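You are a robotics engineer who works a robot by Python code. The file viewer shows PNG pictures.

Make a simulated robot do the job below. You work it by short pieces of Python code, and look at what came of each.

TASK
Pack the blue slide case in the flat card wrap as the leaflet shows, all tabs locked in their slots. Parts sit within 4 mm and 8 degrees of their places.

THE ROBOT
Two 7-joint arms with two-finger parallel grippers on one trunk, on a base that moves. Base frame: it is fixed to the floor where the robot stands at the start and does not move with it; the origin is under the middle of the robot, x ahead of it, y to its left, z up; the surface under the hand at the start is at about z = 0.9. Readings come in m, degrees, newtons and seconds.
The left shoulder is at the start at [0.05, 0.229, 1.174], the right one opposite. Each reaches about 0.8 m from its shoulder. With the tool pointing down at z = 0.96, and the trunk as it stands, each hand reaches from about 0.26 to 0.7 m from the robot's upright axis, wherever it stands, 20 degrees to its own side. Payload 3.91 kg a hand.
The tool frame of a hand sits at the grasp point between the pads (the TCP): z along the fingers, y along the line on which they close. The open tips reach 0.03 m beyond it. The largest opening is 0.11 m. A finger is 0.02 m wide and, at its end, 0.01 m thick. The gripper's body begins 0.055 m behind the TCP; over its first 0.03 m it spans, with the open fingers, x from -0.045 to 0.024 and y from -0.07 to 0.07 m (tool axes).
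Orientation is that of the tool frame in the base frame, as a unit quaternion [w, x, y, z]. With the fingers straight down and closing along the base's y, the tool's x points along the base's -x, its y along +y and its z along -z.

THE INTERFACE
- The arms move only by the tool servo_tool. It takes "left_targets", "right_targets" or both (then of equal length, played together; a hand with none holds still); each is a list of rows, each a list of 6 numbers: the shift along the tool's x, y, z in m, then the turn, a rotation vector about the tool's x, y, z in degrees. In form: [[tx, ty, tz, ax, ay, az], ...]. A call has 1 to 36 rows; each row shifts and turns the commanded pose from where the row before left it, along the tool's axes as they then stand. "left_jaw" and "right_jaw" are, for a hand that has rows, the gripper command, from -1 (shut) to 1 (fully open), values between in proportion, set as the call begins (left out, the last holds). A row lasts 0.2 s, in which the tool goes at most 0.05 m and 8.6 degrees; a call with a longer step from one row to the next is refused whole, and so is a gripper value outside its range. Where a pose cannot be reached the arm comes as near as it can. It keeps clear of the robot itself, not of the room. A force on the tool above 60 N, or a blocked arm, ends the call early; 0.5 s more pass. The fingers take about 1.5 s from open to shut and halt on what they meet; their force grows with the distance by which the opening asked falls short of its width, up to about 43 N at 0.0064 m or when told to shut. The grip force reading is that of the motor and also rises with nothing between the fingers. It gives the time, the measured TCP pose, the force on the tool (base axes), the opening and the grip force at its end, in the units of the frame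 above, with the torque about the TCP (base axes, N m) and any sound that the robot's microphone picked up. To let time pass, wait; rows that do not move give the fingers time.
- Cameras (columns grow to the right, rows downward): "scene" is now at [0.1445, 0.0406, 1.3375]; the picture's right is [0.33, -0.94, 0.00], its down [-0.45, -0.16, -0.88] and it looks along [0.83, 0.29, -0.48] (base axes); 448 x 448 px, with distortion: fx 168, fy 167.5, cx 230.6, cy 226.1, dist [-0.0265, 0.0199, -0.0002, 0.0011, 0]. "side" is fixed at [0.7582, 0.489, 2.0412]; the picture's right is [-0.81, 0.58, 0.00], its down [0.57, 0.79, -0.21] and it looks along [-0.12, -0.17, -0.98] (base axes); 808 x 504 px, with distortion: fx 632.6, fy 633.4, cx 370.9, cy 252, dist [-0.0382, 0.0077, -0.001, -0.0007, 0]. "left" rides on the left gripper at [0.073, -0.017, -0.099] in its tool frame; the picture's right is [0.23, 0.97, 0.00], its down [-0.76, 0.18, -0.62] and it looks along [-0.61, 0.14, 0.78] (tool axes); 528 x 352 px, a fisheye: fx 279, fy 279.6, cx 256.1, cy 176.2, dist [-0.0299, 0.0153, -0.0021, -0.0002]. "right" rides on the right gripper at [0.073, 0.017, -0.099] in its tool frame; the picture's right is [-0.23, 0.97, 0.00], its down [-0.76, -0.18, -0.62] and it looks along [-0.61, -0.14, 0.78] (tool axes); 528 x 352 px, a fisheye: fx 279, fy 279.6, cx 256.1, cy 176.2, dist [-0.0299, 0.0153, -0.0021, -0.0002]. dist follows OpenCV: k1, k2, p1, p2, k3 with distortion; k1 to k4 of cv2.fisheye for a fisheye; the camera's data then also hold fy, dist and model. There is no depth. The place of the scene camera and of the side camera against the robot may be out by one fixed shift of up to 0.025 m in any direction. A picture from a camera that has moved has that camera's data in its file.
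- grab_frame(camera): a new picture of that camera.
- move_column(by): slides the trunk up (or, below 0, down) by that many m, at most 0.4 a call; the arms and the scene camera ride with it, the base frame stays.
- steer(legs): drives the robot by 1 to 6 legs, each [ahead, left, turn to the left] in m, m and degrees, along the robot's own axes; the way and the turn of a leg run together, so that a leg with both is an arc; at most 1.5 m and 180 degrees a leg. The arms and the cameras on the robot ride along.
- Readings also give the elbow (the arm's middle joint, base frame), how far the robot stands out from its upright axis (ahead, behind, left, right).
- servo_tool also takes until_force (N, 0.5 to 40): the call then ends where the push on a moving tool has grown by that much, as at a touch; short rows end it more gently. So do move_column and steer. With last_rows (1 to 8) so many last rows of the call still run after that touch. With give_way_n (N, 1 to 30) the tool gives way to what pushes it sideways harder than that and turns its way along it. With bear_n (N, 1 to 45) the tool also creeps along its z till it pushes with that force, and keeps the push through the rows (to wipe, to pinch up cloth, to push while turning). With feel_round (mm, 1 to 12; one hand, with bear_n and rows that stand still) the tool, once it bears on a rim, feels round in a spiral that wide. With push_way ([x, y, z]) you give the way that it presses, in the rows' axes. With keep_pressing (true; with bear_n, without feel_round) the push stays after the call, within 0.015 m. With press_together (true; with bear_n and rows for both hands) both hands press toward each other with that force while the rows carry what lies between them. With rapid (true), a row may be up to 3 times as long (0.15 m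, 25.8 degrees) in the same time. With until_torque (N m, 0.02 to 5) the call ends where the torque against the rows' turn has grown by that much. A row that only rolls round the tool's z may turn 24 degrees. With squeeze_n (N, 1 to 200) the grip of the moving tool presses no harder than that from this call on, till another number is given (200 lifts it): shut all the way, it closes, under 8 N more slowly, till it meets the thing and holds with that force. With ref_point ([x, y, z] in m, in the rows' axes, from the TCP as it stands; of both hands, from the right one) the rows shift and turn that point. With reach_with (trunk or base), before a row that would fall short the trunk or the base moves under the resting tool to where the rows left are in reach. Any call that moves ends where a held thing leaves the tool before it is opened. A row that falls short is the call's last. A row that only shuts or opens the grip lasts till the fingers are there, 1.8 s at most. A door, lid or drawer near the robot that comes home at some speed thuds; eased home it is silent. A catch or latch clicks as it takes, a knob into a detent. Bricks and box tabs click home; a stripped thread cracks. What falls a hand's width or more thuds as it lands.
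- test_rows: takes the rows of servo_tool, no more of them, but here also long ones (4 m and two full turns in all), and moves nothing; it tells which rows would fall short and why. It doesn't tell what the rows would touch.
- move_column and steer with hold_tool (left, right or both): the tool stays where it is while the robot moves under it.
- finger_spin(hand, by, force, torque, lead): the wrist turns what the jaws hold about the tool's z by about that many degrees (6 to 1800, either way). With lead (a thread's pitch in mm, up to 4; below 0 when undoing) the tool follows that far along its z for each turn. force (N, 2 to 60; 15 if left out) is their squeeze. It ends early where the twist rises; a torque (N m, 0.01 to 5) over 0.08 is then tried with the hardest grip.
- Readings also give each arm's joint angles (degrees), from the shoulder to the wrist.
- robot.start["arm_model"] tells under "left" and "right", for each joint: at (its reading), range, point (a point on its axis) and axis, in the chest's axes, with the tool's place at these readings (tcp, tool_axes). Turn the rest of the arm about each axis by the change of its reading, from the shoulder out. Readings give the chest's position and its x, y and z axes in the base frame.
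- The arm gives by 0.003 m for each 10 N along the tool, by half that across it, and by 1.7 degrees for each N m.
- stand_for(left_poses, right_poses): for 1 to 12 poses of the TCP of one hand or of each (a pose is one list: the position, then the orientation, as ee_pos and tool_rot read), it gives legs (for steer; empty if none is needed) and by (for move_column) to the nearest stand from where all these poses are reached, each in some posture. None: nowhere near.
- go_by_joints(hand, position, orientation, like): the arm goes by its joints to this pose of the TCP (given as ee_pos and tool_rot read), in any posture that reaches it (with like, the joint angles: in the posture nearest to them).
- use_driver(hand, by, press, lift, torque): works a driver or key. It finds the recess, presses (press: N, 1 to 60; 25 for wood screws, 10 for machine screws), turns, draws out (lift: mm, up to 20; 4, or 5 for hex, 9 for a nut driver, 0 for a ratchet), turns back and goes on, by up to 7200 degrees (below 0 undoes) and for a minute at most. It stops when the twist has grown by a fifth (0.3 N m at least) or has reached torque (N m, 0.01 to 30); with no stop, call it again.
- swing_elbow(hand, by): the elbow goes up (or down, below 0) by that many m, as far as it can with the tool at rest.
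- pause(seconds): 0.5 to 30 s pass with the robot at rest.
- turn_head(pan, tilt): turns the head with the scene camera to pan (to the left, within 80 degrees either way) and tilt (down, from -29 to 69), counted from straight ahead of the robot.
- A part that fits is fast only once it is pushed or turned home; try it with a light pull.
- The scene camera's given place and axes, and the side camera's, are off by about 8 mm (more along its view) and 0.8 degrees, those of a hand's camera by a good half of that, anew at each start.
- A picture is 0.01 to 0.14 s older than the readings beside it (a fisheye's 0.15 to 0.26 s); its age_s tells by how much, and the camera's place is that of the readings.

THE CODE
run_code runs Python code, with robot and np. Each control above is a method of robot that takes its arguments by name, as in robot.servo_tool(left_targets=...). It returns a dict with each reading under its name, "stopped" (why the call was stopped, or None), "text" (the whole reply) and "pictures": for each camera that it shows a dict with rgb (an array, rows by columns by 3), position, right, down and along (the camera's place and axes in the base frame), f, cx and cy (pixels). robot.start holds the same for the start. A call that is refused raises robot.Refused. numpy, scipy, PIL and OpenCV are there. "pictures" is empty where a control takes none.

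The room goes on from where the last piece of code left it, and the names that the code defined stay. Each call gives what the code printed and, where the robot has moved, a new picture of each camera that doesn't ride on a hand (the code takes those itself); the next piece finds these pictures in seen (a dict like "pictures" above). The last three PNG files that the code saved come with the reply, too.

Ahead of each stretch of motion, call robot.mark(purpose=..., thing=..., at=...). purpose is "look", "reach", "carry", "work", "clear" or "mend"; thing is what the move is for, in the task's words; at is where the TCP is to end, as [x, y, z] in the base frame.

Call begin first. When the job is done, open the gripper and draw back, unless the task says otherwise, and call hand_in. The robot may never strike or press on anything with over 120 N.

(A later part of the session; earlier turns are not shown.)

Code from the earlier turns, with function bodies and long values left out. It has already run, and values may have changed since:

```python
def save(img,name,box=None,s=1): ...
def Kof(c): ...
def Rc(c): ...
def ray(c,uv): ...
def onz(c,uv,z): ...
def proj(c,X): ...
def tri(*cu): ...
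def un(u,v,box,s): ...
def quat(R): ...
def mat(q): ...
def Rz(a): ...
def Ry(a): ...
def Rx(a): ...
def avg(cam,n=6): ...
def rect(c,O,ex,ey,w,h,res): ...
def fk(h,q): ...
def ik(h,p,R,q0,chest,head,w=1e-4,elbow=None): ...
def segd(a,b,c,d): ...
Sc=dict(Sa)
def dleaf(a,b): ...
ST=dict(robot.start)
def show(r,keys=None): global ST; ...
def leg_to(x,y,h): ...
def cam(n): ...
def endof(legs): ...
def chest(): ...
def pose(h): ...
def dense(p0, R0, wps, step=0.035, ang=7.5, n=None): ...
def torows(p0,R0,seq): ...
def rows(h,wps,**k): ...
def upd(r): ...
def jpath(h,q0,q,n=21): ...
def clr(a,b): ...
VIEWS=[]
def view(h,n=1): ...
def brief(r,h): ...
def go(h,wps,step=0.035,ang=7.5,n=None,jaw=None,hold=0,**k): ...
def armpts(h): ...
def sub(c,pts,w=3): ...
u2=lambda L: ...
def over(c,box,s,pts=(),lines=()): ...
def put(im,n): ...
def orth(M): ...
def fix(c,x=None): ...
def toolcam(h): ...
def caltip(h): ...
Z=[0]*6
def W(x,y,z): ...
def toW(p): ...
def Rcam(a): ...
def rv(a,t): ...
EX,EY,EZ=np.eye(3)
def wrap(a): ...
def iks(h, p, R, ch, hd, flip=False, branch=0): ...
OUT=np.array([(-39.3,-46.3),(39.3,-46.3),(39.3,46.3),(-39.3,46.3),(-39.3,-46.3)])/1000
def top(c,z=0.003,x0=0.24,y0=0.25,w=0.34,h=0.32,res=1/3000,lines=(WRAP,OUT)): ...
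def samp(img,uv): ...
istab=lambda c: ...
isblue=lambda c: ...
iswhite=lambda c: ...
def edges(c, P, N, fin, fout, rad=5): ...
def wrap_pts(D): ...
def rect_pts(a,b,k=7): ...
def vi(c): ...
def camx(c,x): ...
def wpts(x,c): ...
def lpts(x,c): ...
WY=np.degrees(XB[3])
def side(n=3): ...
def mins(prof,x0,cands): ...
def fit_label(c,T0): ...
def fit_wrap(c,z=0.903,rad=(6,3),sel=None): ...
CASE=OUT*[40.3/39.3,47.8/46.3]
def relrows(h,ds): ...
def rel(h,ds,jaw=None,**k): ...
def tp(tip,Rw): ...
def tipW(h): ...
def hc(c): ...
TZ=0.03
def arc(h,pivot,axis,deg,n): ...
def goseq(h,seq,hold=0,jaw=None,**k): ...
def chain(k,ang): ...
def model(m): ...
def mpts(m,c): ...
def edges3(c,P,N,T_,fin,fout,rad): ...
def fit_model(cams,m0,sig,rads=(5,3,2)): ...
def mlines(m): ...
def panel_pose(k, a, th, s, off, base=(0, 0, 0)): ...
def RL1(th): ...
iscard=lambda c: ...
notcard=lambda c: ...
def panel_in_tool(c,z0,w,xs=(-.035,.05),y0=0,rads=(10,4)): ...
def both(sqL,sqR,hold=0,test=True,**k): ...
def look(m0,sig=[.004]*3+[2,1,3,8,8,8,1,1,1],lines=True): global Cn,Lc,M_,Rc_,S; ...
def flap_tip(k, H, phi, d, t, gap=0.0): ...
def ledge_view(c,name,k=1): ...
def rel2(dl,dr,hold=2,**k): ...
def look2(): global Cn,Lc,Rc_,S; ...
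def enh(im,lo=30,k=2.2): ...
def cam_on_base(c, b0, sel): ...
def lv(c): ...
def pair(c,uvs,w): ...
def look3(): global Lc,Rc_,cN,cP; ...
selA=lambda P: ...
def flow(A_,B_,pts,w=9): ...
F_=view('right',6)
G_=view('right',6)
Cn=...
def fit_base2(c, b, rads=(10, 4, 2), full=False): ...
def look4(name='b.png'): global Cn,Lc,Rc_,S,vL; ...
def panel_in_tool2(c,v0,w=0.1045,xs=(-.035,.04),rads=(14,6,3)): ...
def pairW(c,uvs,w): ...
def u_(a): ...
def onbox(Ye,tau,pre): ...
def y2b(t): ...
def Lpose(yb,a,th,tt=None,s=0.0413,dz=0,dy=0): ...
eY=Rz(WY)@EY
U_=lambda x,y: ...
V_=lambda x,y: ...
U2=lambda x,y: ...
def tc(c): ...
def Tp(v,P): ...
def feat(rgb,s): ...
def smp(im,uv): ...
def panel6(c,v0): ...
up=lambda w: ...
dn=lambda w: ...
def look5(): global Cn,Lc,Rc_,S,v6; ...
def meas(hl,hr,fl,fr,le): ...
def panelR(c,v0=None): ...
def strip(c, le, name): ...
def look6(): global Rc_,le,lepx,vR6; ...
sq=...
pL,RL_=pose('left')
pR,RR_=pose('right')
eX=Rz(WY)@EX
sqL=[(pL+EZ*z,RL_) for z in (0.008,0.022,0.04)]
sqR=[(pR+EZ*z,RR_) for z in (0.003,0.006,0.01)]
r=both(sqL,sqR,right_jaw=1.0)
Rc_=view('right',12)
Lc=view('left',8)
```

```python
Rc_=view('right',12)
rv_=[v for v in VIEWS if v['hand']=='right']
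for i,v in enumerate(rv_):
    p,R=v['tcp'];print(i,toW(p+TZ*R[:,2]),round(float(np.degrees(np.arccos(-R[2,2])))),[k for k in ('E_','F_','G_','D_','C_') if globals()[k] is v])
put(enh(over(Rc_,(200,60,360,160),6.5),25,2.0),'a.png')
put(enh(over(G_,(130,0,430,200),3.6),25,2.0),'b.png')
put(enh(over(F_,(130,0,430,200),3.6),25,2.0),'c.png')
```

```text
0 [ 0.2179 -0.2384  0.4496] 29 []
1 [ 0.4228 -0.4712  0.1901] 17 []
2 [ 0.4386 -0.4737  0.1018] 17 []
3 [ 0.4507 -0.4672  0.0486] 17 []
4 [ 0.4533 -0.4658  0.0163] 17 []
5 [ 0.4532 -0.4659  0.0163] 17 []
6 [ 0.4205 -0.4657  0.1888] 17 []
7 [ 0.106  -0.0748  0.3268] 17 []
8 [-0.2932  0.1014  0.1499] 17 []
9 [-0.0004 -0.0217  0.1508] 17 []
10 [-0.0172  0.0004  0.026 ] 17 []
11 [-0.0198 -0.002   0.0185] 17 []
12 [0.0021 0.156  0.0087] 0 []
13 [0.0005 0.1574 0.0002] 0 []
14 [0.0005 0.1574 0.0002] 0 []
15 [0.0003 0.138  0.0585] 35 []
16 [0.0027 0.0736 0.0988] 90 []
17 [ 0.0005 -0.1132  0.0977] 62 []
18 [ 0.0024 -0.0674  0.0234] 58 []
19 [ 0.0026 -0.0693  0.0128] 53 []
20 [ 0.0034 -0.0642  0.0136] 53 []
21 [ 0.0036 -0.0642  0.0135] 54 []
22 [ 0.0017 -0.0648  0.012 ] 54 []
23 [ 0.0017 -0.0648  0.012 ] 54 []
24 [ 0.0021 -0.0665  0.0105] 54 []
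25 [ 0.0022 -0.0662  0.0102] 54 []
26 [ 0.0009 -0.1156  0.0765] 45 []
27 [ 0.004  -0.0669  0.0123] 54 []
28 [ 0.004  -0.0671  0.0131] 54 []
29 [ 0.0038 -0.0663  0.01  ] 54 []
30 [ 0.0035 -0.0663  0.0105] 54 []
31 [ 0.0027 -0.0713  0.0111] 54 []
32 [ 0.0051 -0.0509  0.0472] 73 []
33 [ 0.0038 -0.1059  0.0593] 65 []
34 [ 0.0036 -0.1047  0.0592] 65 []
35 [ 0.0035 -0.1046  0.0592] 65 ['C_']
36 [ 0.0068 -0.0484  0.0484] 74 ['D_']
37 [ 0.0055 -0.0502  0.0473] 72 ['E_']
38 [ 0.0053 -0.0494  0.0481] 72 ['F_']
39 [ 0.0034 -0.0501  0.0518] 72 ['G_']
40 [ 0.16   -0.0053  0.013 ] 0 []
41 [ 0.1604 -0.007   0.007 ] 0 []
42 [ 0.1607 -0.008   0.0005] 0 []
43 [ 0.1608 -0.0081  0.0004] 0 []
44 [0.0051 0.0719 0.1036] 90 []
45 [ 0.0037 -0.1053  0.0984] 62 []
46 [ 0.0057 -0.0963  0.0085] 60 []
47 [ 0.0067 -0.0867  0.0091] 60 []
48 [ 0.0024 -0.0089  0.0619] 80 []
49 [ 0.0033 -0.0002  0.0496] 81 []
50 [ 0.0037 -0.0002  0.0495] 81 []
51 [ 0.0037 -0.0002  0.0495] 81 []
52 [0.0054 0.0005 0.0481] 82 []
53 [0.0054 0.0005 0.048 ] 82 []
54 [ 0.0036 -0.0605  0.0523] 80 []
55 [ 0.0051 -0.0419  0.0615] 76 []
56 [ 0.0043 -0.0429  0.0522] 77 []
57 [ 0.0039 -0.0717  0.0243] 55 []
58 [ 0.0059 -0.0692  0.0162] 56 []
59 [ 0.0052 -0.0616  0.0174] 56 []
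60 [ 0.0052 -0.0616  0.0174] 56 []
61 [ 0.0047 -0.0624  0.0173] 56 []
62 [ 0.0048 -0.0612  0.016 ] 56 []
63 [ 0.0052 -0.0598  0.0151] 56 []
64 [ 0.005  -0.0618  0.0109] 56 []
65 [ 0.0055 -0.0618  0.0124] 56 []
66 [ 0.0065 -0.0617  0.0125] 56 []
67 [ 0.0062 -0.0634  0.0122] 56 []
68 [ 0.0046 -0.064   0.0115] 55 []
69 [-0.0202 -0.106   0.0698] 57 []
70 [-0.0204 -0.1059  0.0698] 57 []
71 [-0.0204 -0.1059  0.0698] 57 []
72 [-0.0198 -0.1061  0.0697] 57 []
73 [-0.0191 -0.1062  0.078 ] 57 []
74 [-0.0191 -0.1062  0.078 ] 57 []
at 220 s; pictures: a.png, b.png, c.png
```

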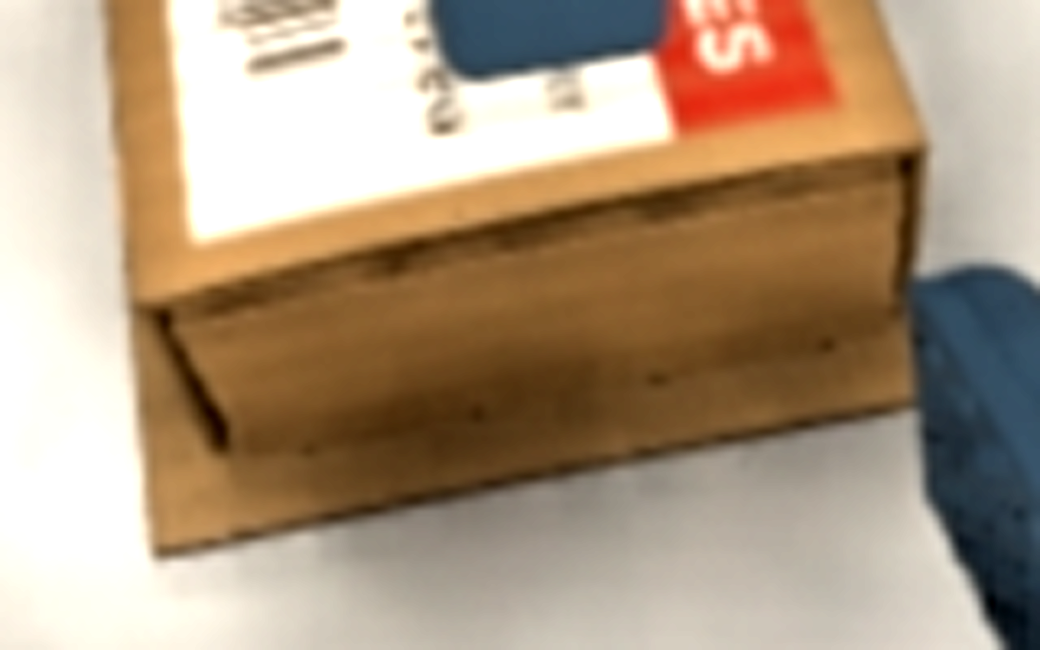

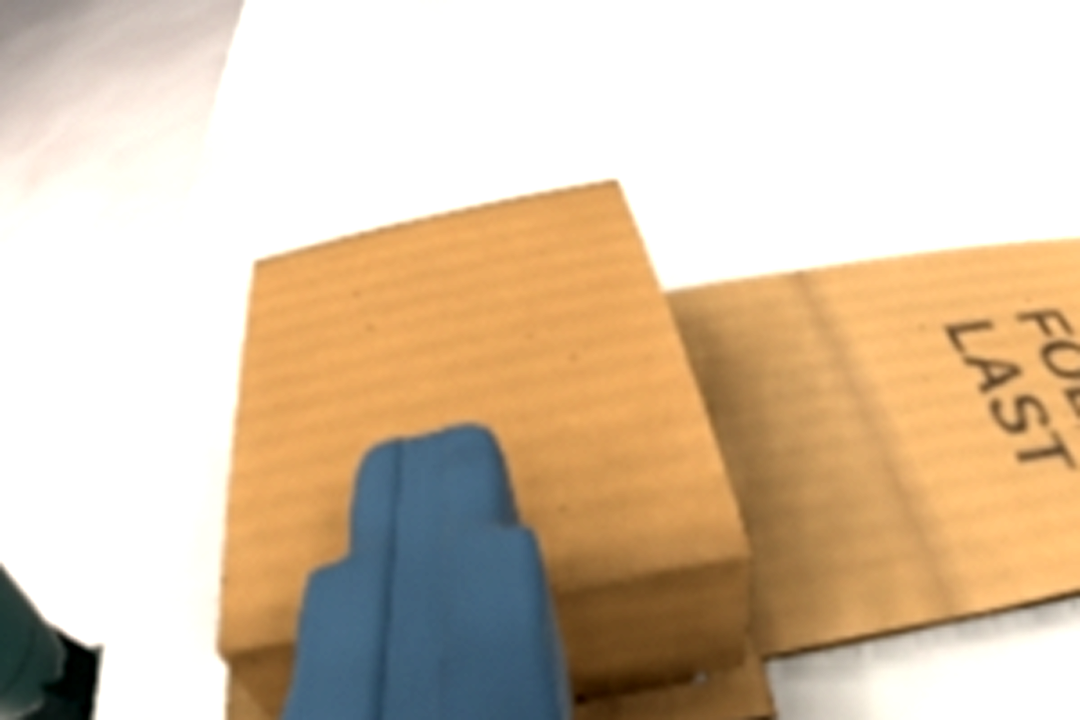

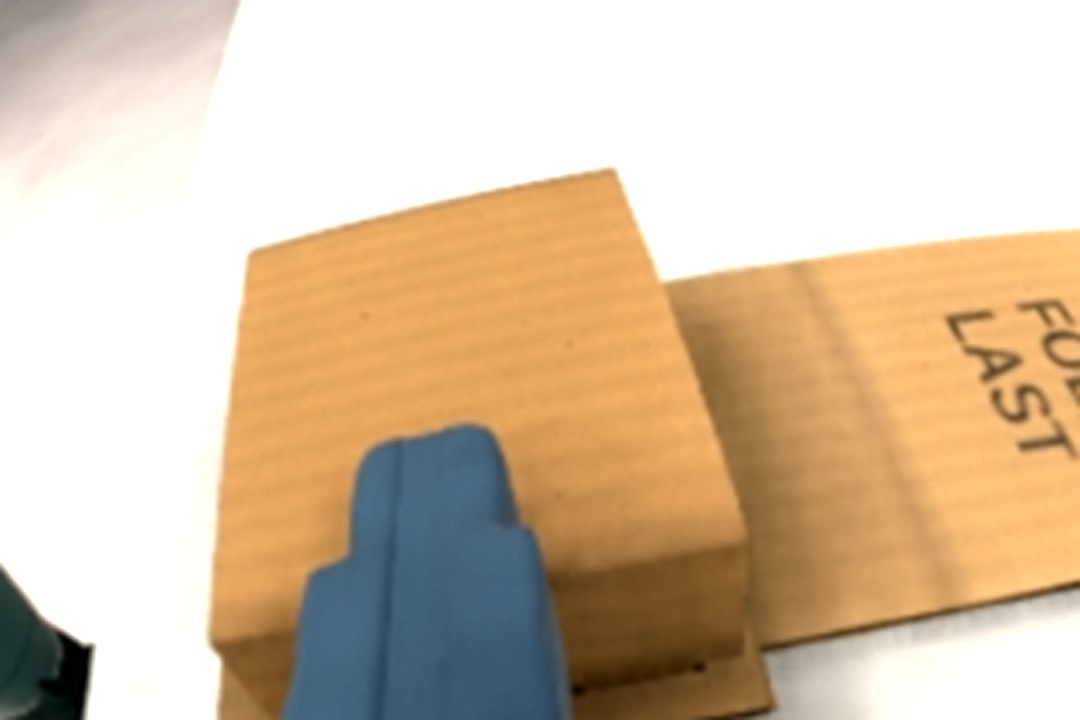

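```python
pL,RL_=pose('left');pR,RR_=pose('right')
sqL=dense(pL,RL_,[(pL+EZ*0.07+eY*0.12,RL_)],n=5);sqR=dense(pR,RR_,[(pR+EZ*0.07-eY*0.04-eX*0.05,RR_)],n=5)
print([round(float(clr(p,R)),3) for p,R in sqR])
robot.mark(purpose='clear',thing='packed parcel',at=[float(x) for x in sqL[-1][0]])
r=both(sqL,sqR)
S=side(6);Rc_=view('right',8);Cn=avg('scene',8)
print(ST['left_finger_gap'],ST['right_finger_gap'],[l for l in r['text'].split('\n') if l.startswith('stops')])
put(np.vstack([Sc['rgb'],S['rgb']]),'a.png');put(enh(over(Rc_,(220,0,420,150),5),25,1.8),'b.png');put(enh(over(Cn,(195,205,275,275),11),20,1.8),'c.png')
```

```text
[0.072, 0.087, 0.103, 0.118, 0.133]
left pos [0.5321, 0.641, 1.0771] F [0.9, -0.2, -0.8] T [0.02, -0.01, 0.01] gap 0.11 0.1 q [96.5, 24.8, -99.8, 103.8, -82.8, 82.0, -100.8] el [0.479, 0.9318, 1.3066] chest [0.1216, 0.6131, 1.2795] stop None
  >> left joints allow a turn about the tool's z of: [70.0, -300.0]
  >> right joints allow a turn about the tool's z of: [260.0, -90.0]
right pos [0.4449, 0.3577, 1.065] F [0.3, 0.6, -0.2] T [0.02, -0.01, 0.0] gap 0.1103 0.1 q [33.5, 83.4, -51.9, 116.7, -44.7, 56.4, -84.1] el [0.1785, 0.074, 1.2459] chest [0.1216, 0.6131, 1.2795] stop None
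  >> left joints allow a turn about the tool's z of: [70.0, -300.0]
  >> right joints allow a turn about the tool's z of: [260.0, -90.0]
tips [0.0042 0.115  0.1471] [-0.0705 -0.1463  0.1485]
0.11 0.1103 ['stops so far: 1']
at 221 s; pictures: scene, side, a.png, b.png, c.png
```

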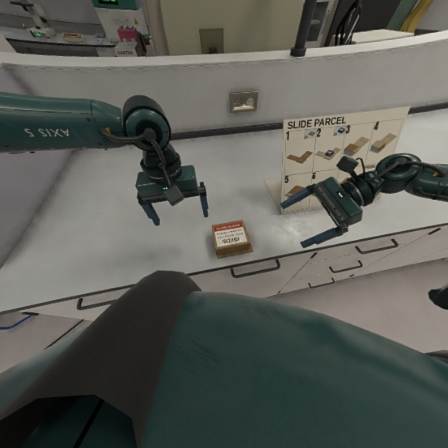

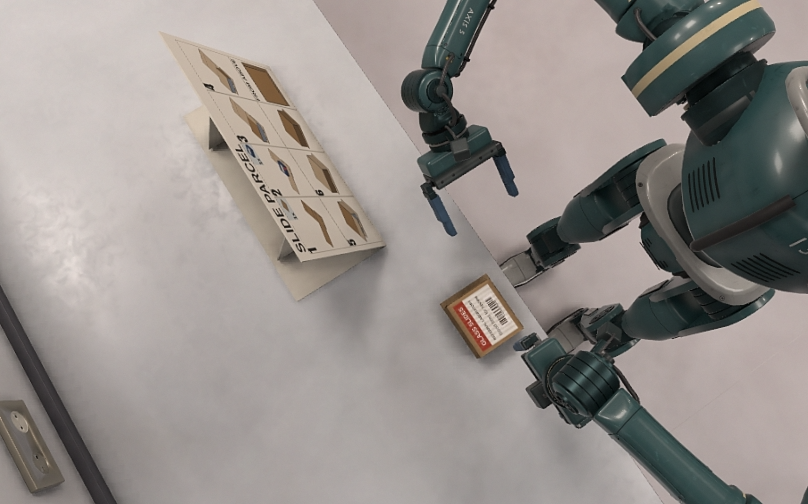

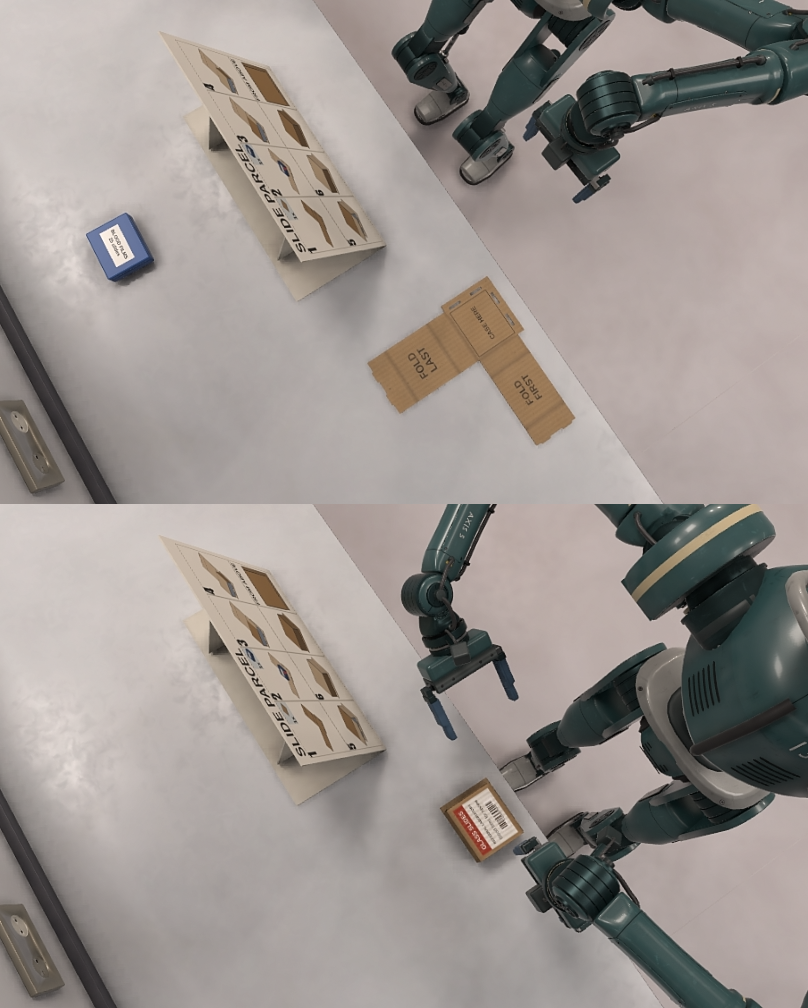

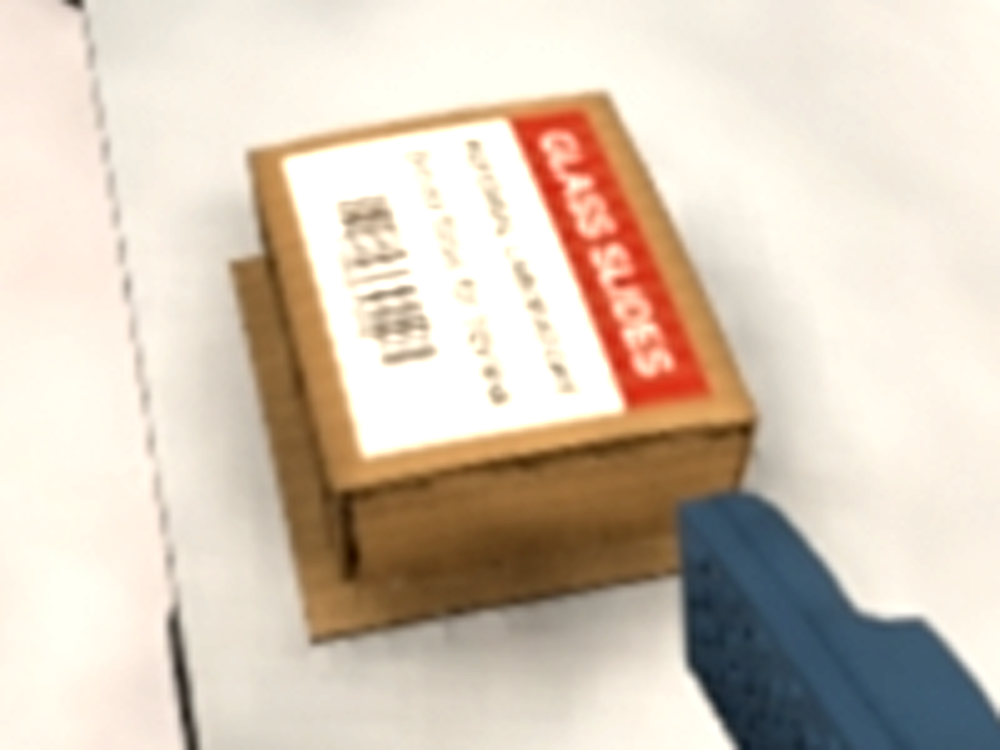

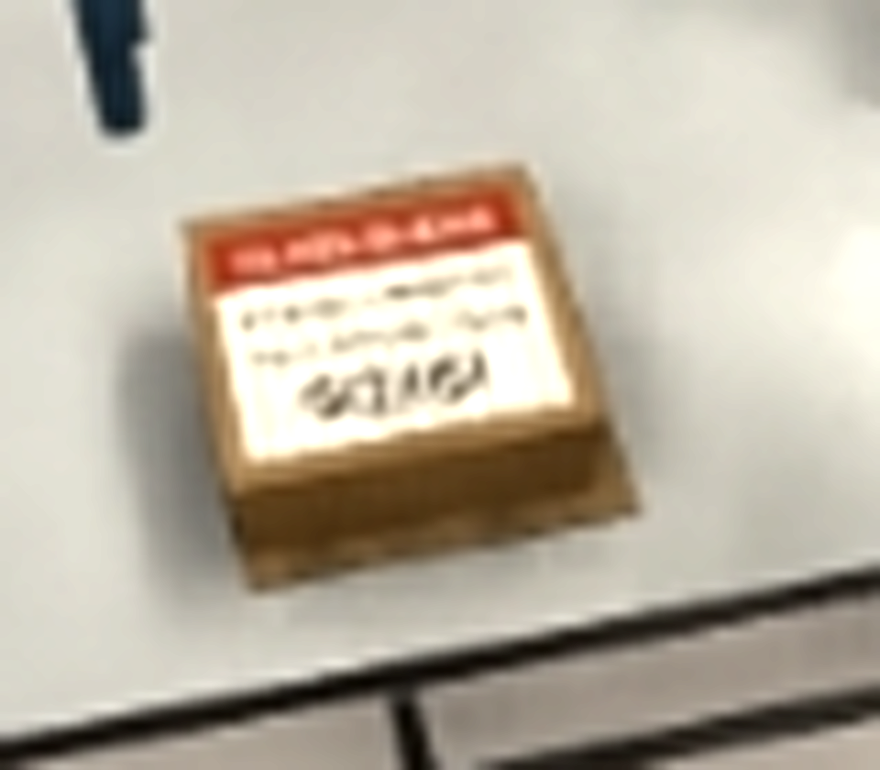

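```python
print('CASE',CASE,'OUT',OUT)
c=fix(rv_[54]);le=pairW(c,[U2(324,551),U2(940,442)],0.1163)
ex_=W(*le[1])-W(*le[0]);ex_/=np.linalg.norm(ex_);ey_=np.cross(EZ,ex_)
O=W(*le[1])-ex_*0.0649+ey_*0.0564
loc=lambda P:np.c_[(P-O)@ex_,(P-O)@ey_,(P-O)[:,2]].round(4)
print('bottom front edge',loc(onz(c,[U2(645,426),U2(730,410),U2(820,392)],O[2])))
def ony(uv,y):
    d=ray(c,uv);p=np.array(c['position']);t=(y-(p-O)@ey_)/(d@ey_);return p+d*t[:,None]
print('sides',loc(ony([U2(291,388),U2(303,414),U2(322,440),U2(340,470),U2(835,285),U2(837,330),U2(836,375)],-0.038)))
put(enh(over(c,(175,120,380,220),5.2),10,2.4),'a.png')
```

```text
CASE [[-0.0403 -0.0478]
 [ 0.0403 -0.0478]
 [ 0.0403  0.0478]
 [-0.0403  0.0478]
 [-0.0403 -0.0478]] OUT [[-0.0393 -0.0463]
 [ 0.0393 -0.0463]
 [ 0.0393  0.0463]
 [-0.0393  0.0463]
 [-0.0393 -0.0463]]
bottom front edge [[ 0.0118 -0.0399  0.    ]
 [ 0.0282 -0.0398  0.    ]
 [ 0.0459 -0.0395  0.    ]]
sides [[-0.0492 -0.038   0.0259]
 [-0.0498 -0.038   0.0187]
 [-0.0491 -0.038   0.0107]
 [-0.0491 -0.038   0.0011]
 [ 0.0494 -0.038   0.0254]
 [ 0.0497 -0.038   0.0142]
 [ 0.0495 -0.038   0.0022]]
at 221 s; pictures: a.png
```

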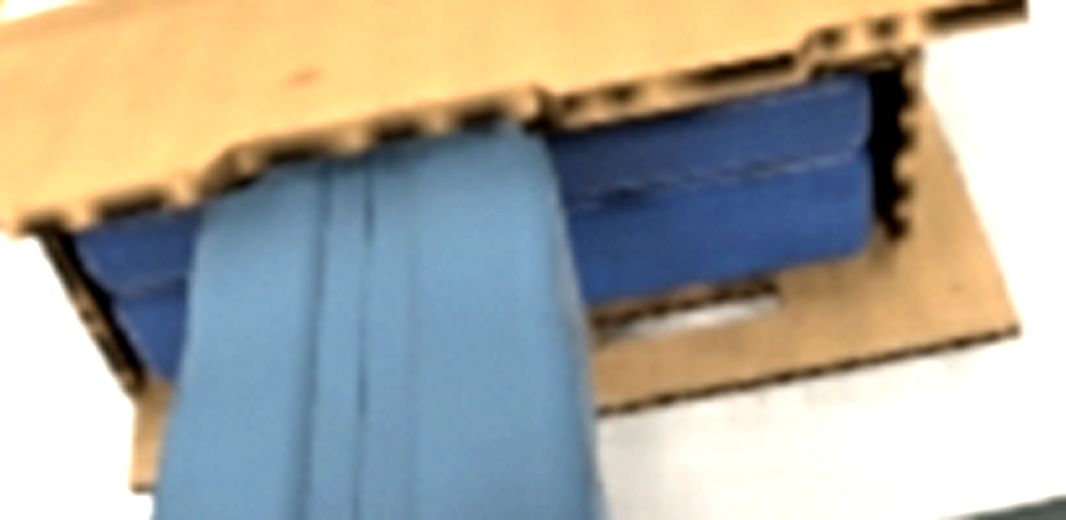

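Request:
hand_in()

```text
Handed in.
```

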